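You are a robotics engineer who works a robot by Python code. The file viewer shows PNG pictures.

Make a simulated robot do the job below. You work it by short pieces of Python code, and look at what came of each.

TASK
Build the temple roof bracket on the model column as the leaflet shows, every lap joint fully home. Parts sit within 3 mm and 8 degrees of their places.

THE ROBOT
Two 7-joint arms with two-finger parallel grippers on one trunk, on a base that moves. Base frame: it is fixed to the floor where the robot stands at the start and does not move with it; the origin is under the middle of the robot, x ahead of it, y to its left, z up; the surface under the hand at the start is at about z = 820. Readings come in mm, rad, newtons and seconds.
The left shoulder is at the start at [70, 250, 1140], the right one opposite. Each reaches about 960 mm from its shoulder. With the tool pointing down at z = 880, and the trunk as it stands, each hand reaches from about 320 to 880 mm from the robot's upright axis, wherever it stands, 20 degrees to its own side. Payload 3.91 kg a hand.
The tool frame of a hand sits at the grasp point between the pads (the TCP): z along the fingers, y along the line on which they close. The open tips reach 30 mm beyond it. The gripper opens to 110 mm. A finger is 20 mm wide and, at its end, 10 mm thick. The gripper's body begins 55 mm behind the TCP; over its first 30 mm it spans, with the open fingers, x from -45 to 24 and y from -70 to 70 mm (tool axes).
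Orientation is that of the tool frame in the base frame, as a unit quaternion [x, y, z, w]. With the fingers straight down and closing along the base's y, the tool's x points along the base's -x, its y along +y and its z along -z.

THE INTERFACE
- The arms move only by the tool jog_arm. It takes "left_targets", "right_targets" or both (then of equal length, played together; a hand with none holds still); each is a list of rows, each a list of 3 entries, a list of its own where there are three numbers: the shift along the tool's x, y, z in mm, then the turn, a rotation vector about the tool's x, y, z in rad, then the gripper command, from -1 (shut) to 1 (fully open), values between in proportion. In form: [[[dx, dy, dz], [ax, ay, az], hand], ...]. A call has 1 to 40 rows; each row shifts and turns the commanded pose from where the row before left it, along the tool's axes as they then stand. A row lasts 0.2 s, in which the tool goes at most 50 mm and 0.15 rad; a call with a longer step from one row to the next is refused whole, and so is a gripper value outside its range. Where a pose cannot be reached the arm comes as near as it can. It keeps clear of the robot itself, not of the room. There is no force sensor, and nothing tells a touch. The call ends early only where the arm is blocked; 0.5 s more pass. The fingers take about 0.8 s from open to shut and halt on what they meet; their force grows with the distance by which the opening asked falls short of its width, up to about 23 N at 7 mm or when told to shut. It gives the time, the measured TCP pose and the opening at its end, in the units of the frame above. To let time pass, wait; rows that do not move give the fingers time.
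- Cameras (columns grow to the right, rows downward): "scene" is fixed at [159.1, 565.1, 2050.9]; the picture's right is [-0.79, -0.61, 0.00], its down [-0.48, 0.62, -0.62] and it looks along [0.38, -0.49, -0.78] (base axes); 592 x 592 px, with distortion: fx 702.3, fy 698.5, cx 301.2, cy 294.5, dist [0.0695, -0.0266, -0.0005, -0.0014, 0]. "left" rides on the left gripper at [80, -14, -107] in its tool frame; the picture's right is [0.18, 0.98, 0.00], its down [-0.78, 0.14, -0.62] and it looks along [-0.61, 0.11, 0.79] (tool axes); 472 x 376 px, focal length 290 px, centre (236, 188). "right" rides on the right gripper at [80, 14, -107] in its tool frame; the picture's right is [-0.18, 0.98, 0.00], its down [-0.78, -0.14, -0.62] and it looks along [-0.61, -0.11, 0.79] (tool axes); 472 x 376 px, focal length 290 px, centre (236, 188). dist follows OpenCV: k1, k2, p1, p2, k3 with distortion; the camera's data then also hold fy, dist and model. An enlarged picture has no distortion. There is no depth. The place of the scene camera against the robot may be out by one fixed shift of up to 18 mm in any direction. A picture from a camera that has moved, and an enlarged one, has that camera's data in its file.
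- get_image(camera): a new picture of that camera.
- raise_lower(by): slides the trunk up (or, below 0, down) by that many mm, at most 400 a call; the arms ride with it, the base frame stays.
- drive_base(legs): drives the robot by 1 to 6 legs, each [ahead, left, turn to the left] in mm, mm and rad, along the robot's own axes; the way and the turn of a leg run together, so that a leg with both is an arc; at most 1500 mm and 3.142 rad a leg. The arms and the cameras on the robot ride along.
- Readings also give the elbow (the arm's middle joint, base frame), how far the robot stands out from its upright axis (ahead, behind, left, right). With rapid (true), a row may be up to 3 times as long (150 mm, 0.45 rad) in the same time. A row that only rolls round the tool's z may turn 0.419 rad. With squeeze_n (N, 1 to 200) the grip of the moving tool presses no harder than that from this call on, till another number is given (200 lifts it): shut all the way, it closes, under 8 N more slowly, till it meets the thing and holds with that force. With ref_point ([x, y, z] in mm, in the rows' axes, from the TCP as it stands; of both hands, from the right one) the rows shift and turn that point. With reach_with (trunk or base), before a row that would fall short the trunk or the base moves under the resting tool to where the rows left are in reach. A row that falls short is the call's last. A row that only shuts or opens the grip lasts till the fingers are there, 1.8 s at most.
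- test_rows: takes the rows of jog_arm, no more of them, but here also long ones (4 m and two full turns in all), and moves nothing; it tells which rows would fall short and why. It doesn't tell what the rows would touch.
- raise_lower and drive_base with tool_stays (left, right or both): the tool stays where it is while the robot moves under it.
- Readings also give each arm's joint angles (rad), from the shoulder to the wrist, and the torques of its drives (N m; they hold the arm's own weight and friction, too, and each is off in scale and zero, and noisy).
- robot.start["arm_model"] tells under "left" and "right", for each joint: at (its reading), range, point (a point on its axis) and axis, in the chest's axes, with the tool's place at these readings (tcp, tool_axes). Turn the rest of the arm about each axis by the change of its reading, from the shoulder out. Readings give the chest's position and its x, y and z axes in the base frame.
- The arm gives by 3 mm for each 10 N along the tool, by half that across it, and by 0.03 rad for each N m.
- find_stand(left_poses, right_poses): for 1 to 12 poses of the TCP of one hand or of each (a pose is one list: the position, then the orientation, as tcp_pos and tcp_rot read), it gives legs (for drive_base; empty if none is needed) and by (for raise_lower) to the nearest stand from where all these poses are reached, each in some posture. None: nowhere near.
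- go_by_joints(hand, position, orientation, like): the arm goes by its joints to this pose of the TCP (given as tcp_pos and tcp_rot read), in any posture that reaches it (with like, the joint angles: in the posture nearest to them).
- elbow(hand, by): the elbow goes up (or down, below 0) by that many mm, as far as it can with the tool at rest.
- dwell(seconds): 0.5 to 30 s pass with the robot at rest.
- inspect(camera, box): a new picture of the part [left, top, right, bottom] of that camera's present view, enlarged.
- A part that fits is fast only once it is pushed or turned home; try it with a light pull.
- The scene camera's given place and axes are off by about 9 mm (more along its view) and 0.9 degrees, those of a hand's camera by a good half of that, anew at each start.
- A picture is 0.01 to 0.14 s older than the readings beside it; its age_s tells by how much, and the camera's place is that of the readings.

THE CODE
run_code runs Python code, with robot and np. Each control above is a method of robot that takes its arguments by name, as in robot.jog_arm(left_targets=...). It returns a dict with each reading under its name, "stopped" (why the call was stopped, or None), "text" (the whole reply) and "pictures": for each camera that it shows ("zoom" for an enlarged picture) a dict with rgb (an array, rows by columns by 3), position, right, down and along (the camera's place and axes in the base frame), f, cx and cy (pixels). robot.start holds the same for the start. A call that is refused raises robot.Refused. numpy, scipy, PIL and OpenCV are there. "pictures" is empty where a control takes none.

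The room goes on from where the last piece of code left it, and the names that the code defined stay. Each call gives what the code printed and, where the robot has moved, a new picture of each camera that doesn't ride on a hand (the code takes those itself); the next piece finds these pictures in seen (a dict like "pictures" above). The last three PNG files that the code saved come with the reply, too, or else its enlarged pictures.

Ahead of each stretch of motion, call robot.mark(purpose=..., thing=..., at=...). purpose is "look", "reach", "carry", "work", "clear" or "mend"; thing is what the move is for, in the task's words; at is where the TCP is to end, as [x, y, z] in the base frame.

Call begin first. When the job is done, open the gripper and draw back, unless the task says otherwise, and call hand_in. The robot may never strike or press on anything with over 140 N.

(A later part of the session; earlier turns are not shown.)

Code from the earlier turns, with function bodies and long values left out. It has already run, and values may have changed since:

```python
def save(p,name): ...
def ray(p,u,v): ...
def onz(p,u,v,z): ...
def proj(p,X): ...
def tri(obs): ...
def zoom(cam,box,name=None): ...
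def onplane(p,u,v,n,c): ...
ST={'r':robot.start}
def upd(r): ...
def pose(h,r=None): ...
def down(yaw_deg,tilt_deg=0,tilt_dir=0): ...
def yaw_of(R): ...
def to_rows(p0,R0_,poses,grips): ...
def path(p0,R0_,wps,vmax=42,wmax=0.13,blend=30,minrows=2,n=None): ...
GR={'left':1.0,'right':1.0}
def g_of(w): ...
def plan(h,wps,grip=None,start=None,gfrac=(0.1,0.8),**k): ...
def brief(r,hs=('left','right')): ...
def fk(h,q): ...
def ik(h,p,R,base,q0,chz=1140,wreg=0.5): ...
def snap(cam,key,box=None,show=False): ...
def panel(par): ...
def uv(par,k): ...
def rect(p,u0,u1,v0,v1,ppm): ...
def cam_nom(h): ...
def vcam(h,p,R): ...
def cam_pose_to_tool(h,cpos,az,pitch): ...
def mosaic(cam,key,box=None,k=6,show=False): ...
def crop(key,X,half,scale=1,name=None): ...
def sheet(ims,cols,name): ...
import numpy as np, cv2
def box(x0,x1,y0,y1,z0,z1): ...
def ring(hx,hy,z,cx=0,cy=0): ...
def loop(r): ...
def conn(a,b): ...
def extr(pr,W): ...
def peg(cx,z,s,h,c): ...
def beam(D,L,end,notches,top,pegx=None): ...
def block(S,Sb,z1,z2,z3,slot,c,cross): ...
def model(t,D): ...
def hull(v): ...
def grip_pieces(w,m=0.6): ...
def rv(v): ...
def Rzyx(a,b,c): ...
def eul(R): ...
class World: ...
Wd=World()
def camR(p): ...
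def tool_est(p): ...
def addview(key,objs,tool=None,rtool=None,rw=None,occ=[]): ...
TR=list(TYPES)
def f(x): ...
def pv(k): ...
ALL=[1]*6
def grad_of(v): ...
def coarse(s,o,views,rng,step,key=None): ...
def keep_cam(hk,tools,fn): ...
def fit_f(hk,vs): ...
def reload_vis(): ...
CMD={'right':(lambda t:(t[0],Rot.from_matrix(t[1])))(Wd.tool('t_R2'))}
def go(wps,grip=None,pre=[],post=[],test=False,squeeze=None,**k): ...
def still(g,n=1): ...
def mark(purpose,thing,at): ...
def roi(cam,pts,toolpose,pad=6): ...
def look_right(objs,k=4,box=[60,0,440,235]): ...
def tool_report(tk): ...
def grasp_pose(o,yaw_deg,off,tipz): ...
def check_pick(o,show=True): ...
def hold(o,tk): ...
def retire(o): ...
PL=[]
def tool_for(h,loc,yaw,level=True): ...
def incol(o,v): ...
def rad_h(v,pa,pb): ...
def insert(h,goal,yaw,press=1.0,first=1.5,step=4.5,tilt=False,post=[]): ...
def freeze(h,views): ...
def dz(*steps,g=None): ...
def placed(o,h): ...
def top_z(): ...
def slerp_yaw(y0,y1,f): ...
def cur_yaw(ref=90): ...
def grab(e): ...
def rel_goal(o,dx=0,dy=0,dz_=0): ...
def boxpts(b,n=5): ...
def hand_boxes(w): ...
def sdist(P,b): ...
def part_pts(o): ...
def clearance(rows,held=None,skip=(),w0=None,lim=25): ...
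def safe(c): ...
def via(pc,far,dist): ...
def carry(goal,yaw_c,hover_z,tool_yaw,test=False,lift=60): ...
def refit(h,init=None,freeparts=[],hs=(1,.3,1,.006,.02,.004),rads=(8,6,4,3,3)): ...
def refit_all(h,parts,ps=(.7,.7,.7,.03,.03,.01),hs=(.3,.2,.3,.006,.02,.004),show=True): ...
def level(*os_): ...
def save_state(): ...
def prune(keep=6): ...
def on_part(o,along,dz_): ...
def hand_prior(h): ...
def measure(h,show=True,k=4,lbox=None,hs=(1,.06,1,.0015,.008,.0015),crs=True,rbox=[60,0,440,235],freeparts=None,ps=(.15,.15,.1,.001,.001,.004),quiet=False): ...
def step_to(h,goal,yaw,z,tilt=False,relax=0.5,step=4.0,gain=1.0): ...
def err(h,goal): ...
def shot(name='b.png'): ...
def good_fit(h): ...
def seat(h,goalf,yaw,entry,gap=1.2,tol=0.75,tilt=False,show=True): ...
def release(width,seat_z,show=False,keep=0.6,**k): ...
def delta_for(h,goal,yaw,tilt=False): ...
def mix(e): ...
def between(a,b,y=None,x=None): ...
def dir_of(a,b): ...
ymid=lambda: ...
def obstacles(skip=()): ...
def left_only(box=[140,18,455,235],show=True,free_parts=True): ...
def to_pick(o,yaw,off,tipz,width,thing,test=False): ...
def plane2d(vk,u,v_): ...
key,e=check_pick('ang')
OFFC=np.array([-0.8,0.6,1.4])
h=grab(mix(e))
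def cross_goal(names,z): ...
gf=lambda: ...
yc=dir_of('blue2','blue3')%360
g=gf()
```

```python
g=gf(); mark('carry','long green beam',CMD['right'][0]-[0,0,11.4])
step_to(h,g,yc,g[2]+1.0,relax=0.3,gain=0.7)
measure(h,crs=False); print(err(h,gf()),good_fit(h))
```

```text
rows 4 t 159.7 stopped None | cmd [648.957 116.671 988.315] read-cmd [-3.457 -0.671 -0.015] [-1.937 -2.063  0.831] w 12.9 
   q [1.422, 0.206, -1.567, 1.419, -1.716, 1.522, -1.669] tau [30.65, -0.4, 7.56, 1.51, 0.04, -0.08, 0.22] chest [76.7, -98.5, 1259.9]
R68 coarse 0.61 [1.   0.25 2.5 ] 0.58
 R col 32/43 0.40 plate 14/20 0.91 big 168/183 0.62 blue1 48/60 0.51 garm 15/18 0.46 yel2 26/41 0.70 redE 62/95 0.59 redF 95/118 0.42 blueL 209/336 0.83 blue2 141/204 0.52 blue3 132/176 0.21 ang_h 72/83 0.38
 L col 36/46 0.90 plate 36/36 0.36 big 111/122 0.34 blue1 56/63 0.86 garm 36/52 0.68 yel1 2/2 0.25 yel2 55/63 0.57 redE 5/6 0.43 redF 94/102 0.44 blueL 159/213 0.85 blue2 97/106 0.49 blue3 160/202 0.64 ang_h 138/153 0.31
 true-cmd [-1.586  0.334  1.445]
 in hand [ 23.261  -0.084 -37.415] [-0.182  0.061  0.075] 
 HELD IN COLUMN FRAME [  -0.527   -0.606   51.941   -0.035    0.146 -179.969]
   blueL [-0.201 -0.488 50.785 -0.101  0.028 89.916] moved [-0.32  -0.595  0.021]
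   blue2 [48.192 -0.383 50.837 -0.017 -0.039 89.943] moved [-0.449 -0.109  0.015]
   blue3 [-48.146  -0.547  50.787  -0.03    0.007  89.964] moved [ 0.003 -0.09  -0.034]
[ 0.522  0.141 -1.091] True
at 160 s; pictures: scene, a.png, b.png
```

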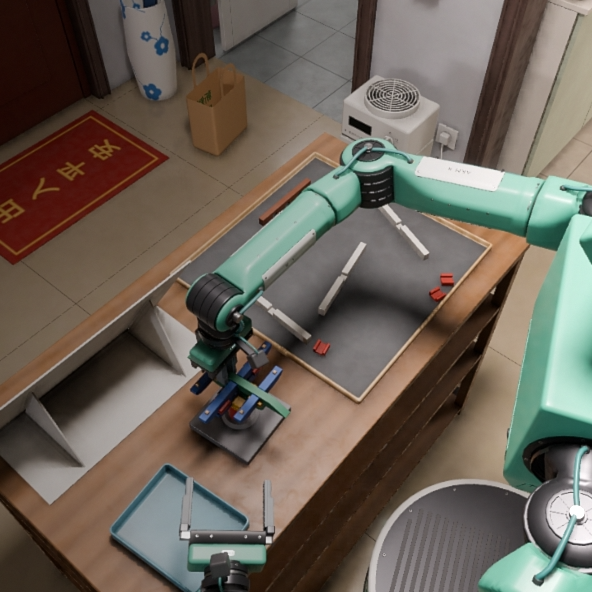

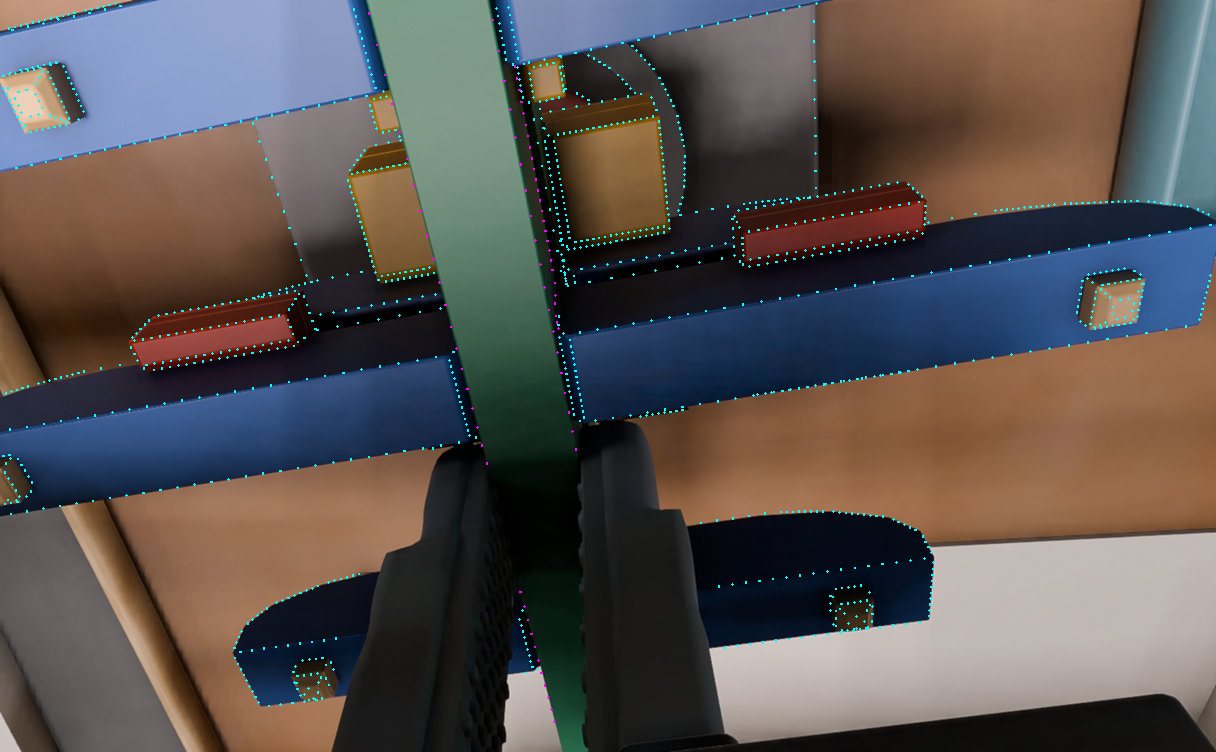

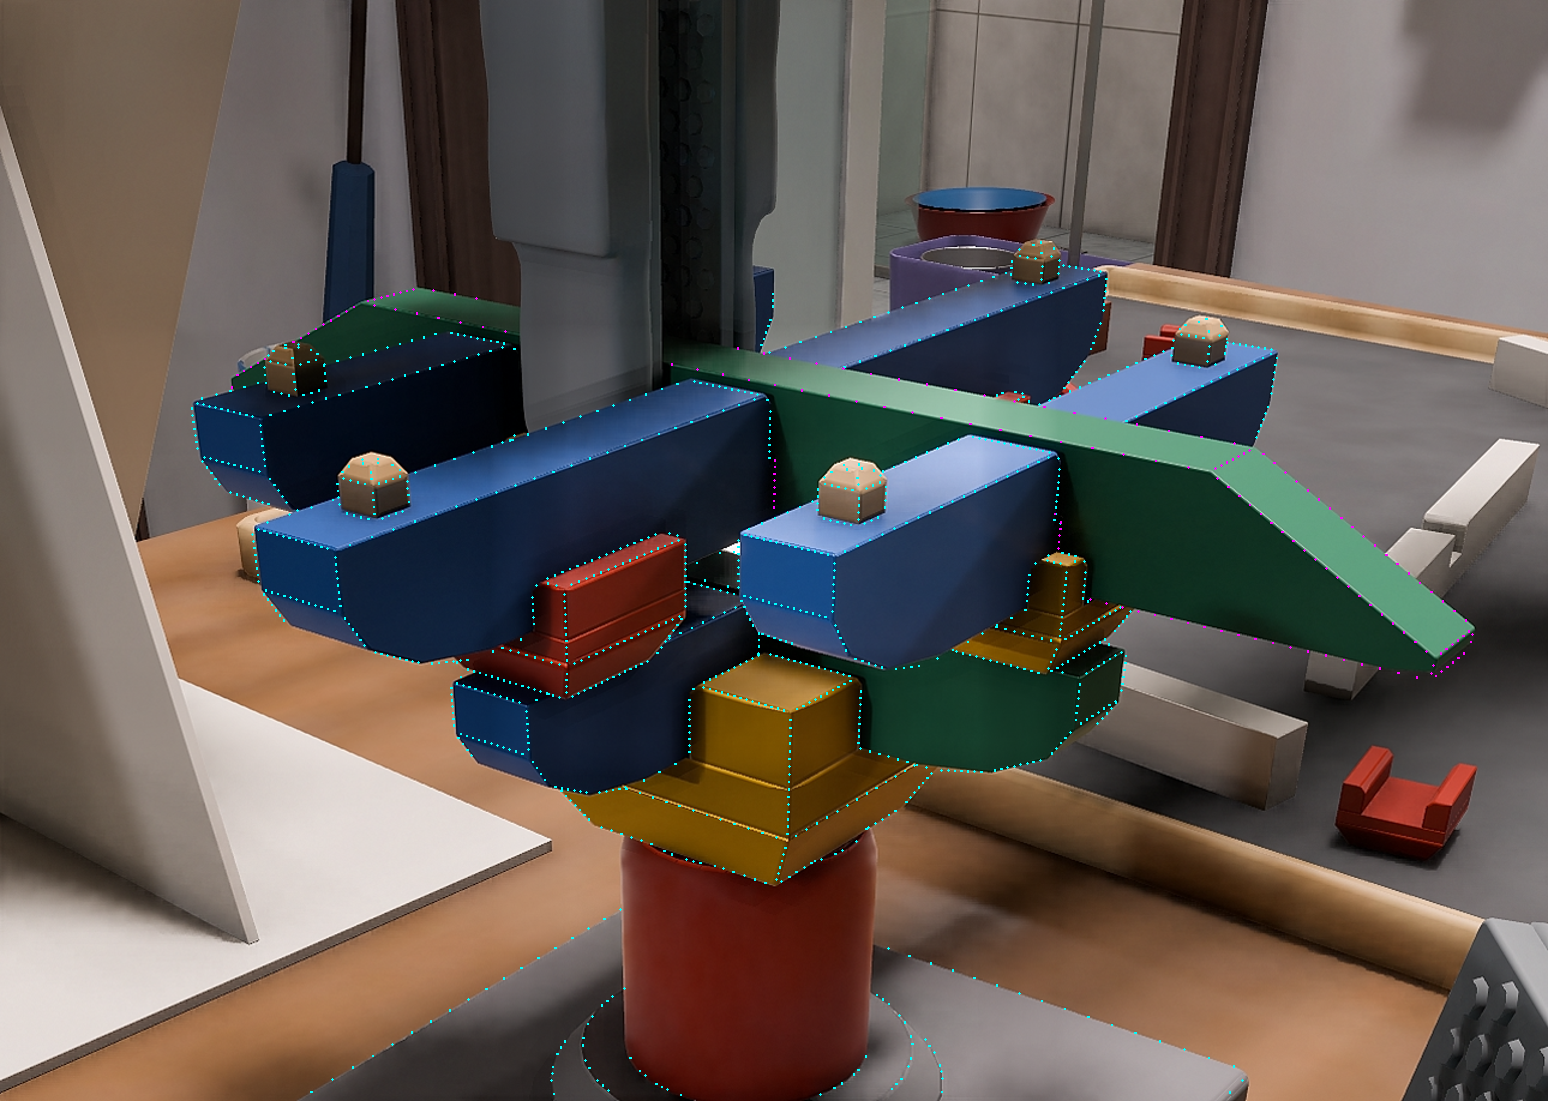

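```python
o,hh,thing=ST['held']; placed(o,h); Wd.PR[o][2]=50.85
mark('work',thing,CMD['right'][0]-[0,0,1])
go([],pre=dz(-1.0)+still(GR['right']))
mark('clear',thing,CMD['right'][0]+[0,0,50])
go([],pre=still(g_of(24)))
measure(None,ps=(.3,.3,.3,.003,.003,.008),show=False,quiet=True); shot()
```

```text
rows 2 t 160.3 stopped None | cmd [648.957 116.671 987.315] read-cmd [-3.257 -0.671  0.685] [-1.998 -0.063 -1.231] w 12.9 
   q [1.422, 0.206, -1.567, 1.414, -1.712, 1.522, -1.674] tau [29.51, -0.04, 7.67, 1.74, -0.17, -0.12, 0.16] chest [76.4, -98.5, 1260.0]
rows 1 t 161.1 stopped None | cmd [648.957 116.671 987.315] read-cmd [-3.457 -0.571  0.585] [-3.996 -0.126 -1.231] w 24.2 
   q [1.422, 0.204, -1.567, 1.414, -1.712, 1.522, -1.674] tau [30.61, -0.25, 7.67, 1.95, -0.03, -0.06, 0.11] chest [76.5, -98.5, 1259.9]
R69 coarse 0.61 [0.75 0.25 0.5 ] 0.62
 true-cmd [-1.972  0.758  1.143]
   big [ 0.45  -0.193 -0.085 -0.01   0.013 89.688] moved [-0.003 -0.117 -0.014]
   blue1 [ 0.667 -0.067 20.901  0.031  0.088 89.823] moved [-0.089 -0.031  0.002]
   garm [ -0.003  -0.224  20.974  -0.042   0.038 179.983] moved [-0.176 -0.063  0.002]
   yel1 [ 48.172  -0.551  40.83   -0.019   0.015 179.571] moved [-0.076 -0.159 -0.073]
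   yel2 [-48.087  -0.461  41.024  -0.019   0.025 179.882] moved [-0.25  -0.141 -0.011]
   redE [ -0.007 -47.983  41.06   -0.065  -0.005  89.941] moved [ 0.023 -0.018  0.087]
   redF [ 0.185 47.759 41.04   0.133 -0.008 89.809] moved [-0.023 -0.094 -0.023]
   blueL [ 0.02  -0.59  50.769 -0.477  0.04  89.958] moved [ 0.221 -0.102 -0.016]
   blue2 [47.877 -0.456 50.779 -0.027 -0.017 89.988] moved [-0.315 -0.073 -0.058]
   blue3 [-48.426  -0.656  50.814  -0.06    0.095  90.002] moved [-0.28  -0.109  0.027]
   ang [  -0.513   -0.621   50.861   -0.061   -0.044 -179.972] moved [ 0.013 -0.015  0.011]
at 161 s; pictures: scene, b.png
```

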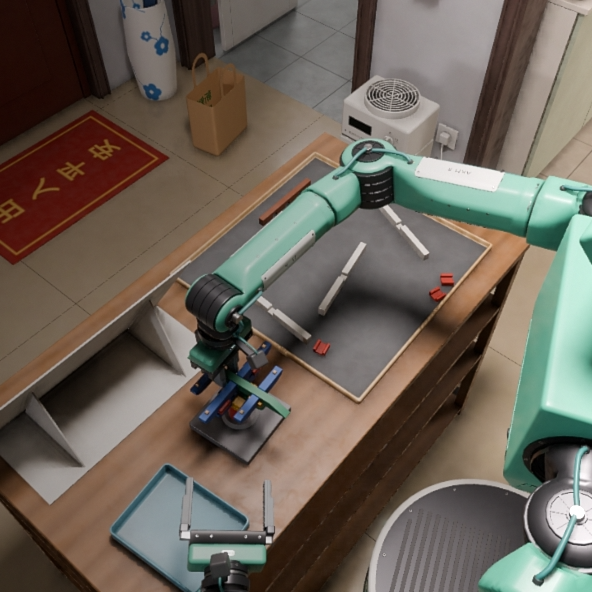

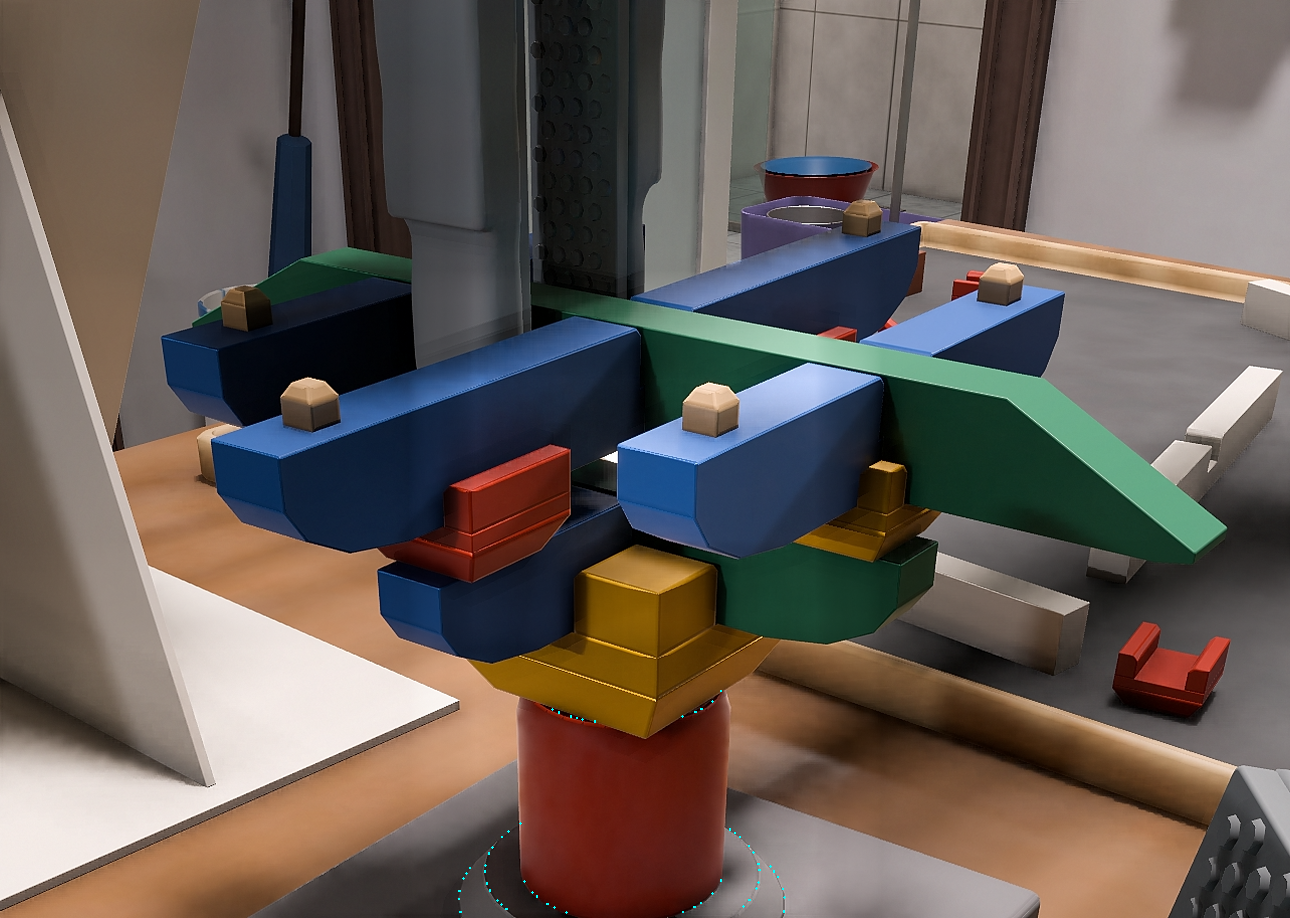

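```python
level(*PL); save_state()
for o in TR: print(o,np.round(Wd.PR[o][:3],1),round(np.degrees(Wd.PR[o][5]),1))
y=np.degrees(Wd.PR['redB'][5])+180
to_pick('redB',y,0,3.5,34,'red block',test=True)
```

```text
brown [ 920.8 -392.     0. ] -91.4
white1 [ 656.4 -493.3    0. ] 156.3
white2 [ 671.1 -283.6    0. ] 100.0
white3 [ 735.2 -114.7    0. ] 173.8
redA [ 864.2 -462.2    0. ] 191.4
redB [ 857.2 -346.9    0. ] -39.2
redC [ 866.  -302.3    0. ] -18.4
redD [ 596.  -103.4    0. ] -79.3
redG [ 486.1 -419.4    0. ] 218.0
redH [ 481.  -370.6    0. ] 252.4
clearance {'panel': (63.9, 5), 'yel1': (10.0, 0), 'redE': (15.5, 0), 'redF': (16.9, 0), 'blueL': (7.2, 0), 'blue2': (6.6, 0), 'ang': (4.6, 0), 'redC': (19.7, 16), 'redB': (19.7, 16)}
clearance {'redC': (3.3, 3)}
17 every row is in reach
at 161 s; pictures: scene
```

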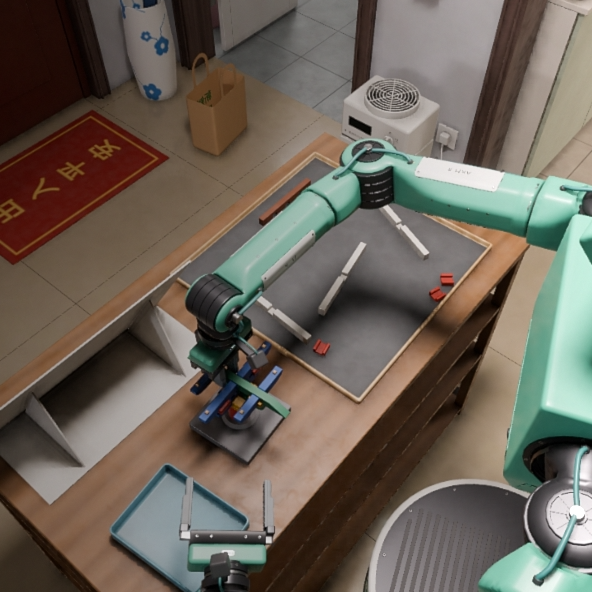

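```python
to_pick('redB',y,0,3.5,34,'red block'); key,e=check_pick('redB')
```

```text
clearance {'panel': (63.9, 5), 'yel1': (10.0, 0), 'redE': (15.5, 0), 'redF': (16.9, 0), 'blueL': (7.2, 0), 'blue2': (6.6, 0), 'ang': (4.6, 0), 'redC': (19.7, 16), 'redB': (19.7, 16)}
clearance {'redC': (3.3, 3)}
17 every row is in reach
rows 17 t 165.6 stopped None | cmd [ 858.229 -347.474  891.585] read-cmd [-0.329  0.074  0.315] [-5.112 -2.429  2.041] w 34.3 
   q [1.251, 0.918, -1.515, 1.187, -1.684, 1.314, -1.864] tau [25.75, 5.44, 6.92, 1.14, 0.03, 0.11, 0.16] chest [76.7, -99.2, 1259.5]
coarse (array([ 0.  , -0.75,  0.5 ]), np.float64(0.7141654224610311))
R70 {'brown': (104, 117, 0.2), 'redA': (4, 31, 0.49), 'redB': (163, 205, 0.46), 'redC': (147, 217, 0.42)}
part shift [-0.001 -0.005  0.     0.     0.    -0.   ]
true [ 858.22  -347.008  892.447] true-cmd [-0.009  0.466  0.861] [-4.95  -2.194  3.406]  true-read [ 0.017 -0.799  0.35 ] [0.95  0.276 1.302]
at 166 s; pictures: scene, a.png
```

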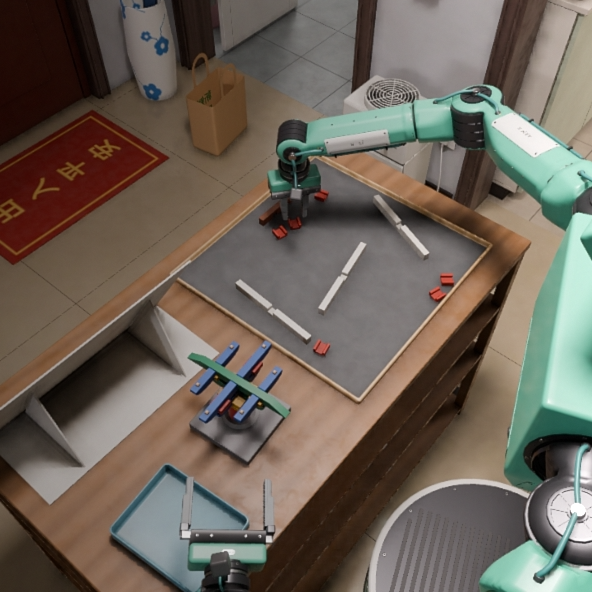

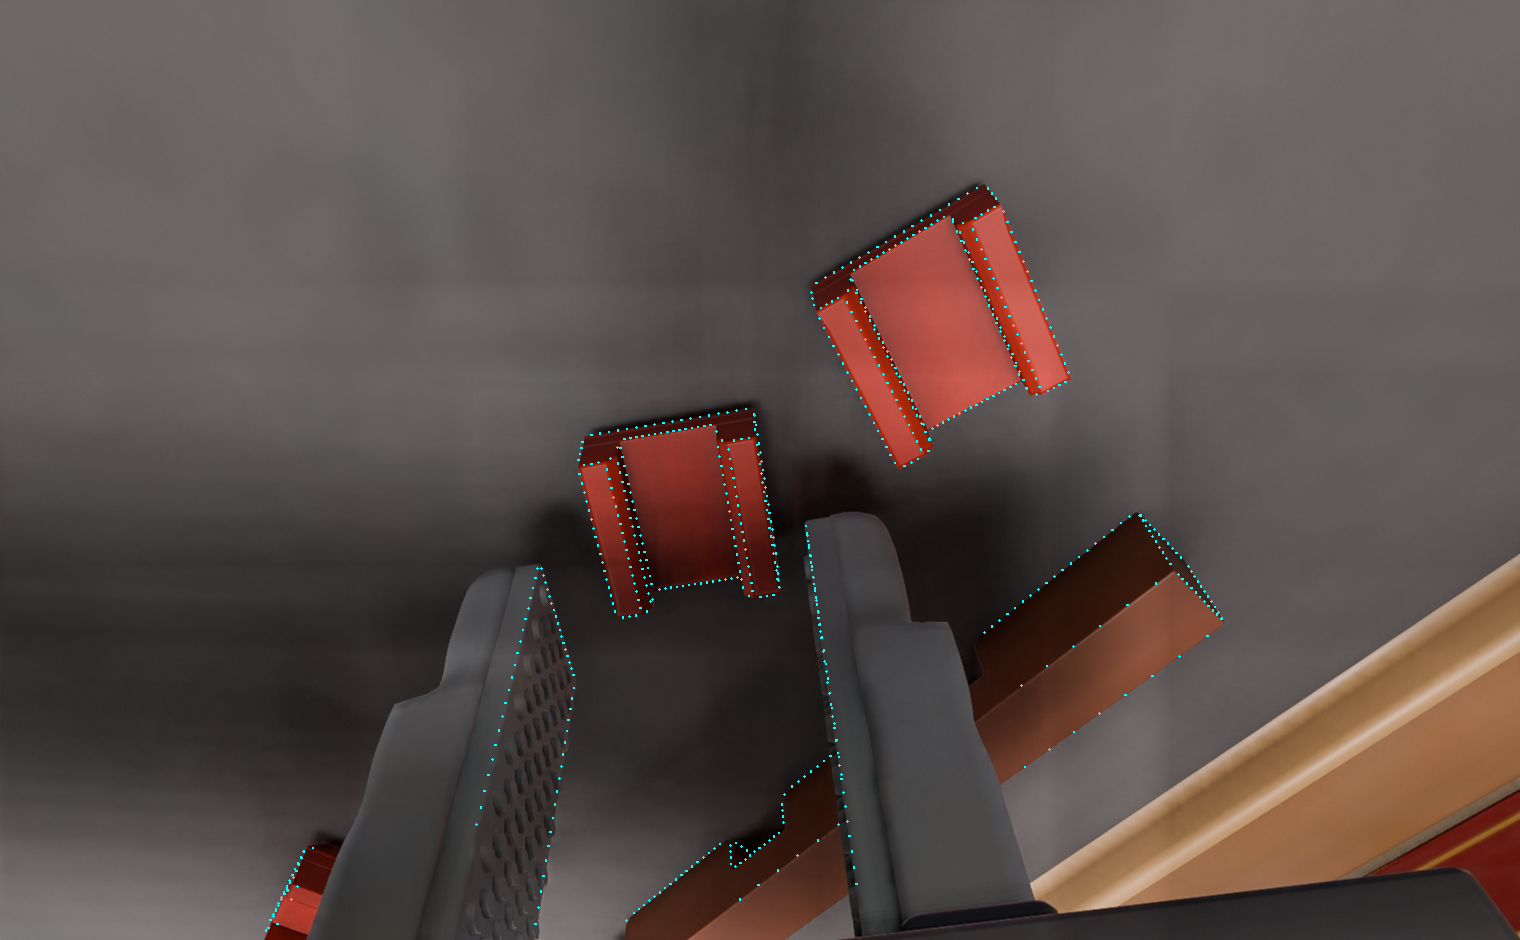

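```python
left_only(box=[135,10,350,168],show=False); Wd.draw(ST['lk'],'b.png',scale=1.2,objs=['col'])
```

```text
(array([-0.5,  0.5,  0.5,  0. ]), np.float64(0.6331393440832596))
L71 {'col': (37, 42, 0.79), 'plate': (36, 36, 0.38), 'big': (110, 122, 0.28), 'blue1': (50, 63, 0.69), 'garm': (37, 52, 0.79), 'yel2': (52, 60, 0.34), 'redE': (8, 8, 0.42), 'redF': (98, 103, 0.51), 'blueL': (145, 221, 0.99), 'blue2': (154, 176, 0.79), 'blue3': (180, 213, 0.74), 'ang': (147, 169, 0.23), 'brown': (4, 8, 1.37), 'white1': (14, 16, 0.52), 'white2': (87, 88, 0.2), 'white3': (48, 50, 0.31), 'redA': (4, 14, 0.07), 'redB': (3, 3, 0.85), 'redD': (78, 78, 0.25)}
at 166 s; pictures: b.png
```

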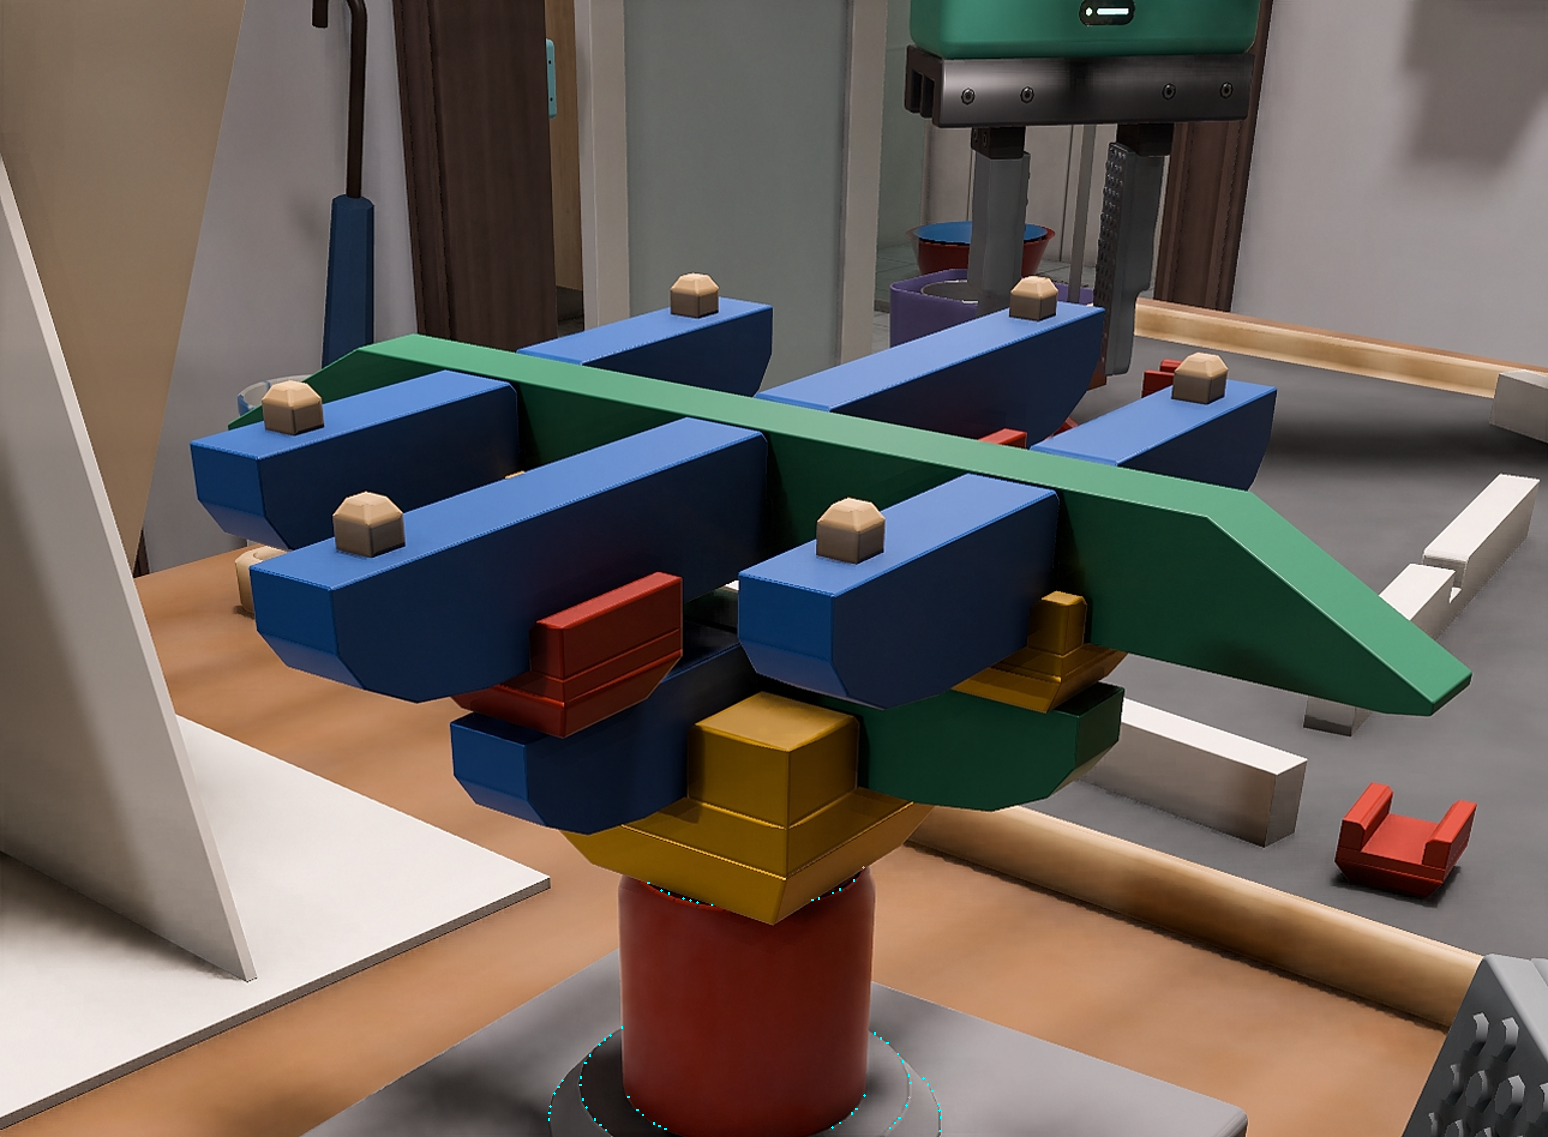

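```python
print(list(Wd.views))
lk=ST['lk']; tl='t_'+lk; rk='R69'
fr={tl:ALL,'t_'+rk:ALL}; pr={tl:(Wd.PR[tl].copy(),[.3,.3,.3,.001,.001,.001]),'t_'+rk:(Wd.PR['t_'+rk].copy(),[.5,.5,.5,.001,.001,.001])}
for o in PL: fr[o]=ALL; pr[o]=(Wd.PR[o].copy(),(.5,.5,.2,.002,.002,.006))
Wd.solve([lk,rk],fr,pr,rads=(8,6,5,4,3,3),verbose=True)
for o in PL: print(o,incol(o,None))
Wd.draw(lk,'b.png',scale=1.2)
```

```text
['R1', 'R2', 'R3', 'L1', 'L5', 'L6', 'L2', 'S2', 'S3', 'R4', 'S4', 'L7', 'R11', 'R12', 'R13', 'L13', 'R14', 'L14', 'R15', 'L15', 'R16', 'L16', 'R17', 'L17', 'R18', 'L18', 'R19', 'L19', 'R20', 'R21', 'L21', 'R22', 'L22', 'R23', 'L23', 'R24', 'R25', 'L25', 'R26', 'L26', 'R27', 'L27', 'R28', 'R29', 'L29', 'R30', 'L30', 'R31', 'L31', 'R32', 'L32', 'R33', 'R34', 'L34', 'R35', 'L35', 'R36', 'L36', 'R37', 'L37', 'R38', 'R39', 'L39', 'R40', 'L40', 'R41', 'L41', 'R42', 'L42', 'R43', 'R44', 'L44', 'R45', 'L45', 'R46', 'L46', 'R47', 'L47', 'R48', 'R49', 'L49', 'R50', 'L50', 'R51', 'L51', 'R52', 'L52', 'R53', 'L53', 'R54', 'R55', 'L55', 'R56', 'L56', 'R57', 'L57', 'L58', 'R59', 'R60', 'L60', 'R61', 'L61', 'R62', 'L62', 'R63', 'L63', 'R64', 'R65', 'L65', 'R66', 'L66', 'R67', 'L67', 'R68', 'L68', 'R69', 'L69', 'R70', 'L71']
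L71 {'col': (39, 41, 0.5), 'plate': (36, 36, 0.28), 'big': (108, 121, 0.4), 'blue1': (56, 62, 0.49), 'garm': (36, 52, 0.71), 'yel2': (48, 60, 0.53), 'redE': (8, 8, 0.16), 'redF': (98, 103, 0.37), 'blueL': (169, 221, 0.45), 'blue2': (157, 178, 0.56), 'blue3': (174, 213, 0.6), 'ang': (143, 168, 0.24), 'brown': (4, 8, 1.38), 'white1': (14, 16, 0.4), 'white2': (86, 87, 0.18), 'white3': (47, 49, 0.4), 'redA': (4, 14, 0.1), 'redB': (3, 3, 0.77), 'redD': (78, 78, 0.32)}
R69 {'col': (36, 48, 0.41), 'plate': (14, 21, 0.81), 'big': (163, 181, 0.37), 'blue1': (48, 64, 0.64), 'garm': (28, 33, 0.23), 'yel1': (11, 31, 0.77), 'yel2': (36, 41, 0.62), 'redE': (77, 96, 0.53), 'redF': (66, 99, 0.51), 'blueL': (279, 346, 0.54), 'blue2': (136, 186, 0.52), 'blue3': (135, 186, 0.29), 'ang': (106, 123, 0.38)}
big [ 0.362 -0.242 -0.074  0.014 -0.015 89.676]
blue1 [ 0.591 -0.108 20.864  0.019  0.048 89.843]
garm [ -0.04   -0.282  20.998  -0.019   0.023 179.983]
yel1 [ 48.046  -0.68   40.803  -0.002   0.005 179.625]
yel2 [-48.156  -0.543  41.017  -0.005   0.007 179.923]
redE [ -0.073 -48.037  41.049  -0.036  -0.007  89.982]
redF [ 0.177 47.705 41.001  0.009  0.002 89.765]
blueL [-0.112 -0.671 50.817 -0.297  0.045 89.959]
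blue2 [47.823 -0.512 50.742 -0.096  0.05  89.941]
blue3 [-48.496  -0.711  50.831  -0.015   0.074  90.008]
ang [  -0.465   -0.682   50.875   -0.037   -0.067 -179.967]
at 166 s; pictures: b.png
```

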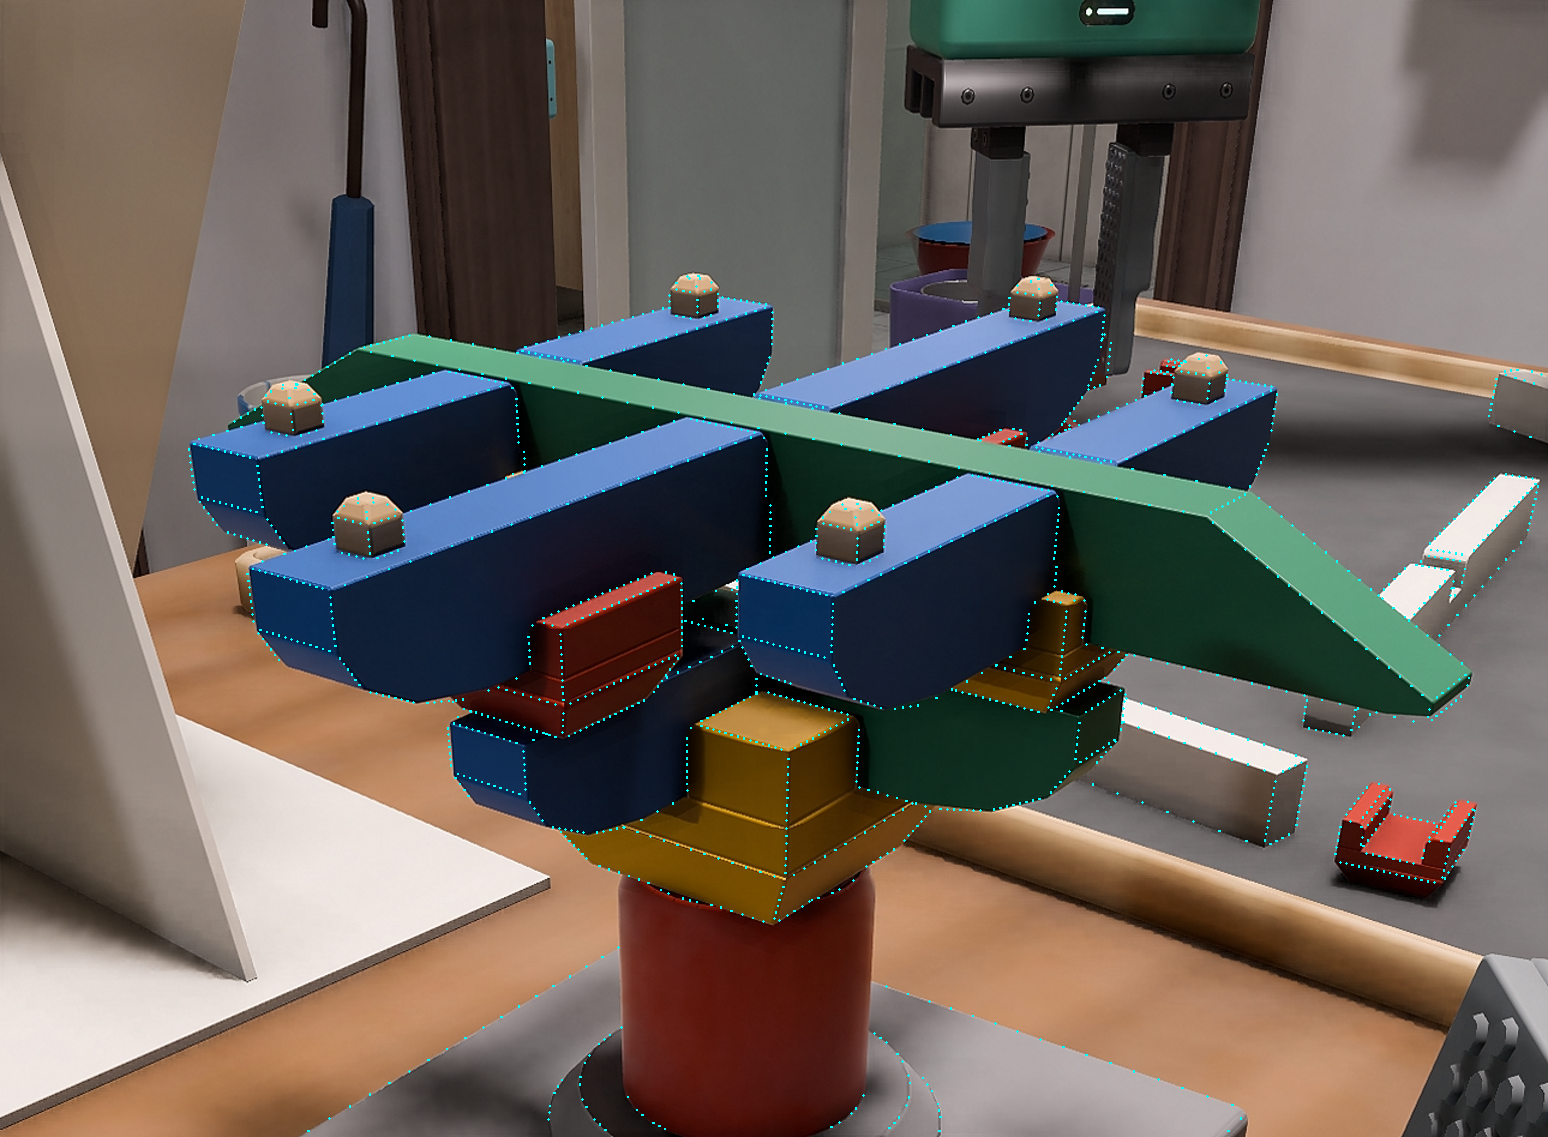

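```python
LBOX=[135,5,350,160]
h=grab(mix(e)); gf=lambda:on_part('blue2',-48,20); yc=89.95
print(gf()); carry(gf(),yc,gf()[2]+6+3.5,93.6); measure(h); print(err(h,gf()))
```

```text
rows 5 t 167.4 stopped None | cmd [ 857.445 -347.295  858.783] read-cmd [0.655 0.895 2.017] [-6.327  0.133  4.198] w 25.5 
   q [1.206, 0.888, -1.52, 1.138, -1.689, 1.264, -1.88] tau [26.36, 6.43, 6.58, 1.5, -0.02, -0.04, 0.19] chest [76.8, -99.2, 1259.5]
[ 47.774 -48.512  70.742]
clearance {'redC': (7.4, 0), 'panel': (49.7, 12)}
16 every row is in reach
rows 16 t 171.7 stopped None | cmd [ 676.209   70.166 1012.713] read-cmd [-0.409  0.334  1.287] [-2.826 -0.087  0.585] w 25.5 
   q [1.431, 0.314, -1.511, 1.471, -1.709, 1.574, -0.164] tau [30.64, 0.62, 7.98, 2.28, 0.07, 0.05, 0.09] chest [76.4, -99.3, 1259.9]
coarse hand [ 0.2   -0.2   -0.016] 0.6
R72 coarse 0.62 [ 0.75 -0.75 -0.5 ] 0.63
 R col 5/9 1.21 plate 14/22 1.04 big 146/154 0.27 blue1 35/43 0.28 garm 25/34 0.15 yel1 47/72 0.46 yel2 14/27 0.63 redE 61/78 0.48 blueL 104/119 0.41 blue2 111/115 0.28 blue3 71/106 0.96 ang 160/188 0.34 redB_h 137/177 0.46
 L col 15/17 0.52 plate 25/25 0.60 big 113/123 0.37 blue1 55/63 0.54 garm 36/52 0.61 yel2 51/60 0.42 redE 8/8 0.42 redF 91/100 0.32 blueL 159/221 0.67 blue2 151/175 0.67 blue3 179/212 0.73 ang 143/168 0.42 redB_h 97/104 0.39
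 true-cmd [-0.427  0.986  1.043]
 in hand [  0.239  -0.081 -33.459] [-0.174 -0.506  0.051] 
 HELD IN COLUMN FRAME [ 48.287 -48.077  79.926  -0.235  -0.221  90.064]
   yel1 [ 47.912  -0.575  40.8     0.001   0.006 179.882] moved [-0.135  0.105 -0.002]
   blueL [-0.222 -0.595 50.779 -0.011 -0.015 90.047] moved [-0.11   0.076 -0.037]
[-0.632 -0.524 -9.181]
at 172 s; pictures: scene, a.png, b.png
```

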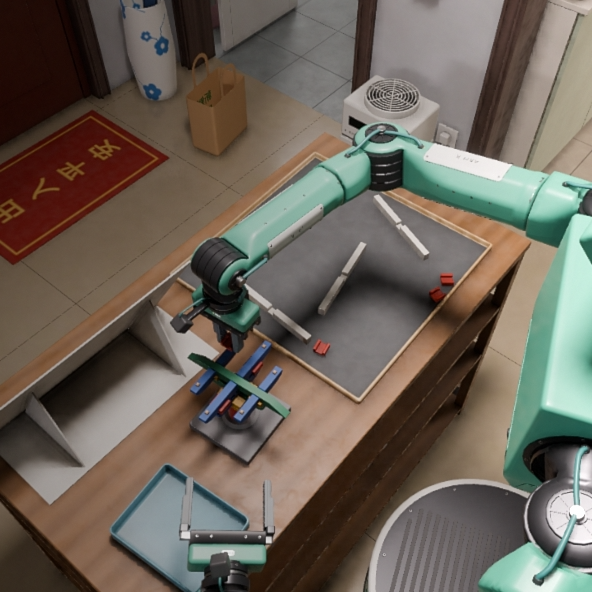

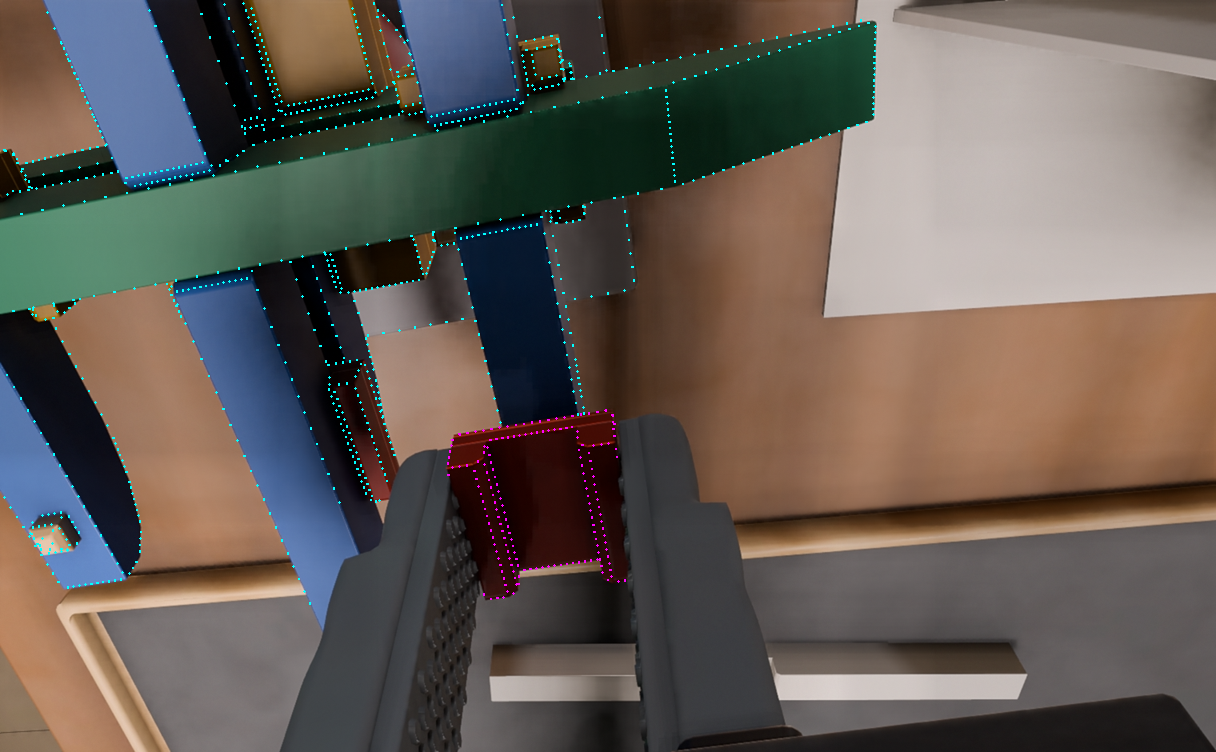

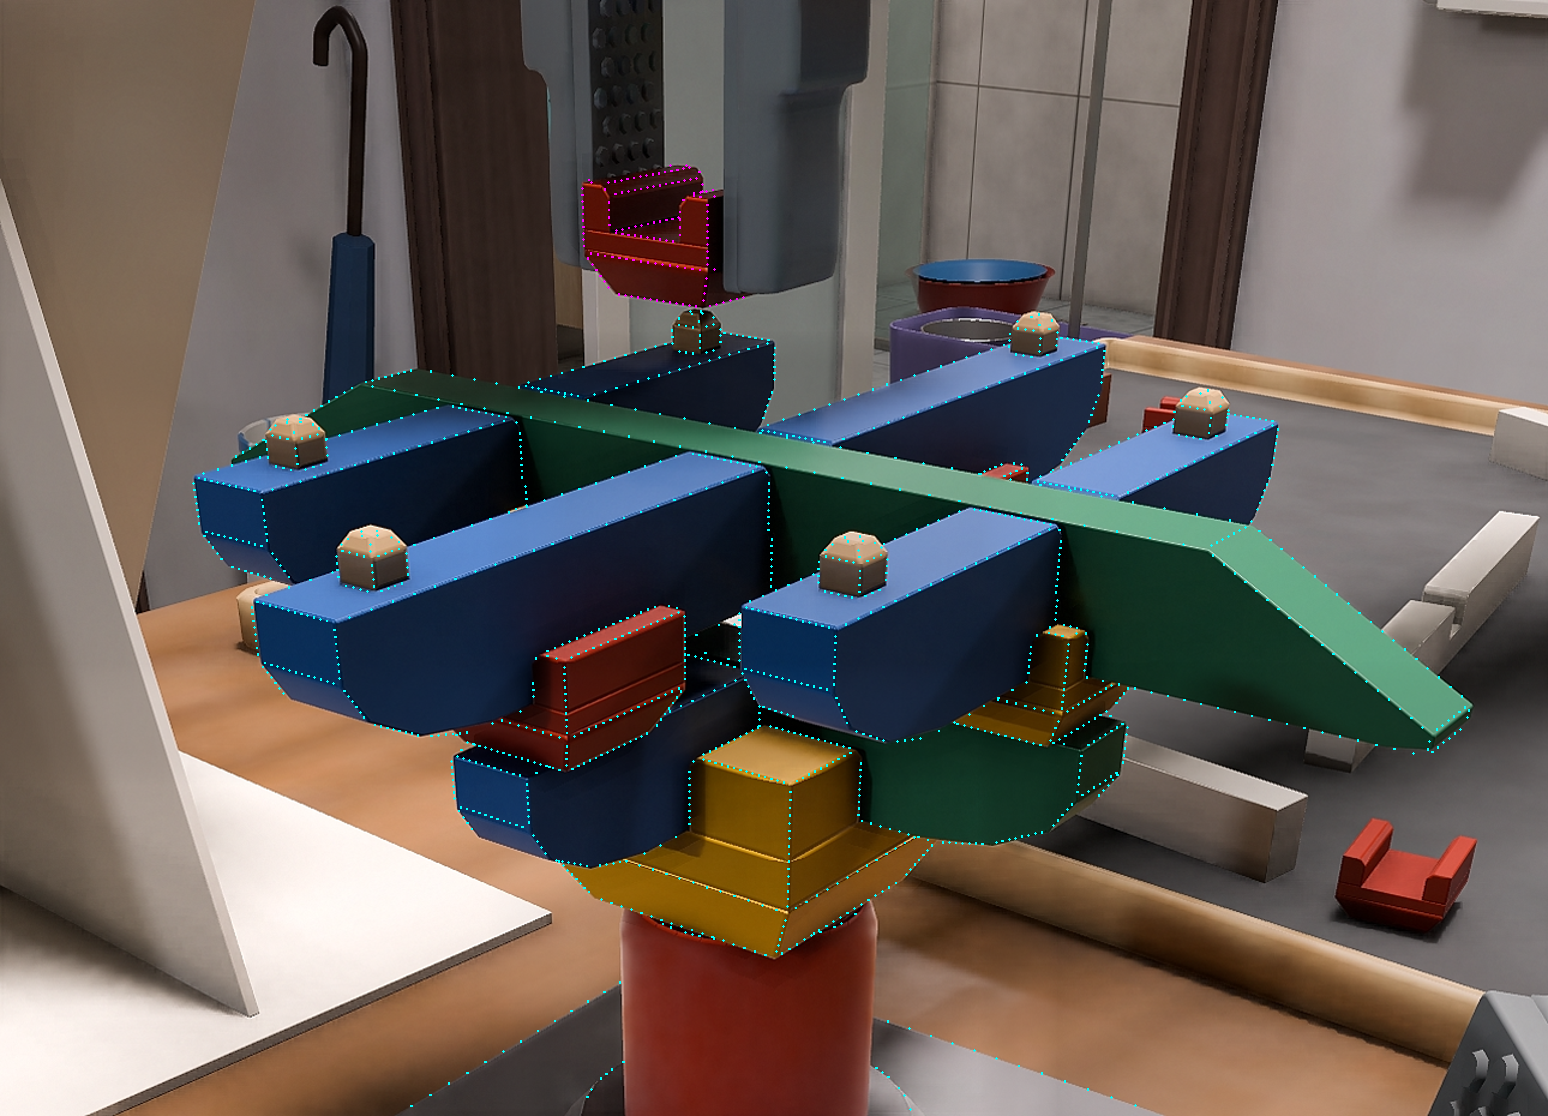

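```python
goal=seat(h,gf,yc,6,gap=1.0,tol=0.95)
```

```text
err [-0.632 -0.524 -9.181]
rows 4 t 172.9 stopped None | cmd [ 675.776   69.808 1004.371] read-cmd [-0.676 -0.708  1.129] [-2.826 -0.087  0.585] w 25.5 
   q [1.422, 0.318, -1.517, 1.473, -1.717, 1.564, -0.164] tau [30.62, 0.06, 7.74, 1.83, -0.06, -0.02, 0.11] chest [76.3, -99.3, 1259.9]
R73 coarse 0.63 [ 0.5 -1.   1. ] 0.61
 R col 2/7 1.72 plate 7/21 1.58 big 124/127 0.28 blue1 36/45 0.38 garm 26/34 0.14 yel1 49/76 0.48 yel2 13/16 0.68 redE 62/79 0.59 blueL 112/124 0.25 blue2 95/115 0.53 blue3 65/104 0.92 ang 153/190 0.51 redB_h 137/178 0.54
 L col 15/17 0.78 plate 25/25 0.43 big 111/122 0.38 blue1 57/63 0.64 garm 37/52 0.59 yel2 51/60 0.46 redE 8/8 0.33 redF 98/103 0.29 blueL 161/221 0.65 blue2 60/154 1.18 blue3 175/212 0.73 ang 138/169 0.43 redB_h 92/102 0.48
 true-cmd [-0.026 -0.191  2.443]
 in hand [  0.261  -0.086 -33.442] [-0.164 -0.6    0.049] 
 HELD IN COLUMN FRAME [ 48.215 -49.676  73.001  -0.311  -0.162  90.093]
   blue2 [47.589 -0.817 50.615 -0.01  -0.014 90.309] moved [-0.066 -0.216 -0.129]
FINAL err [-0.368  0.859 -2.386]
at 173 s; pictures: scene, a.png, b.png
```

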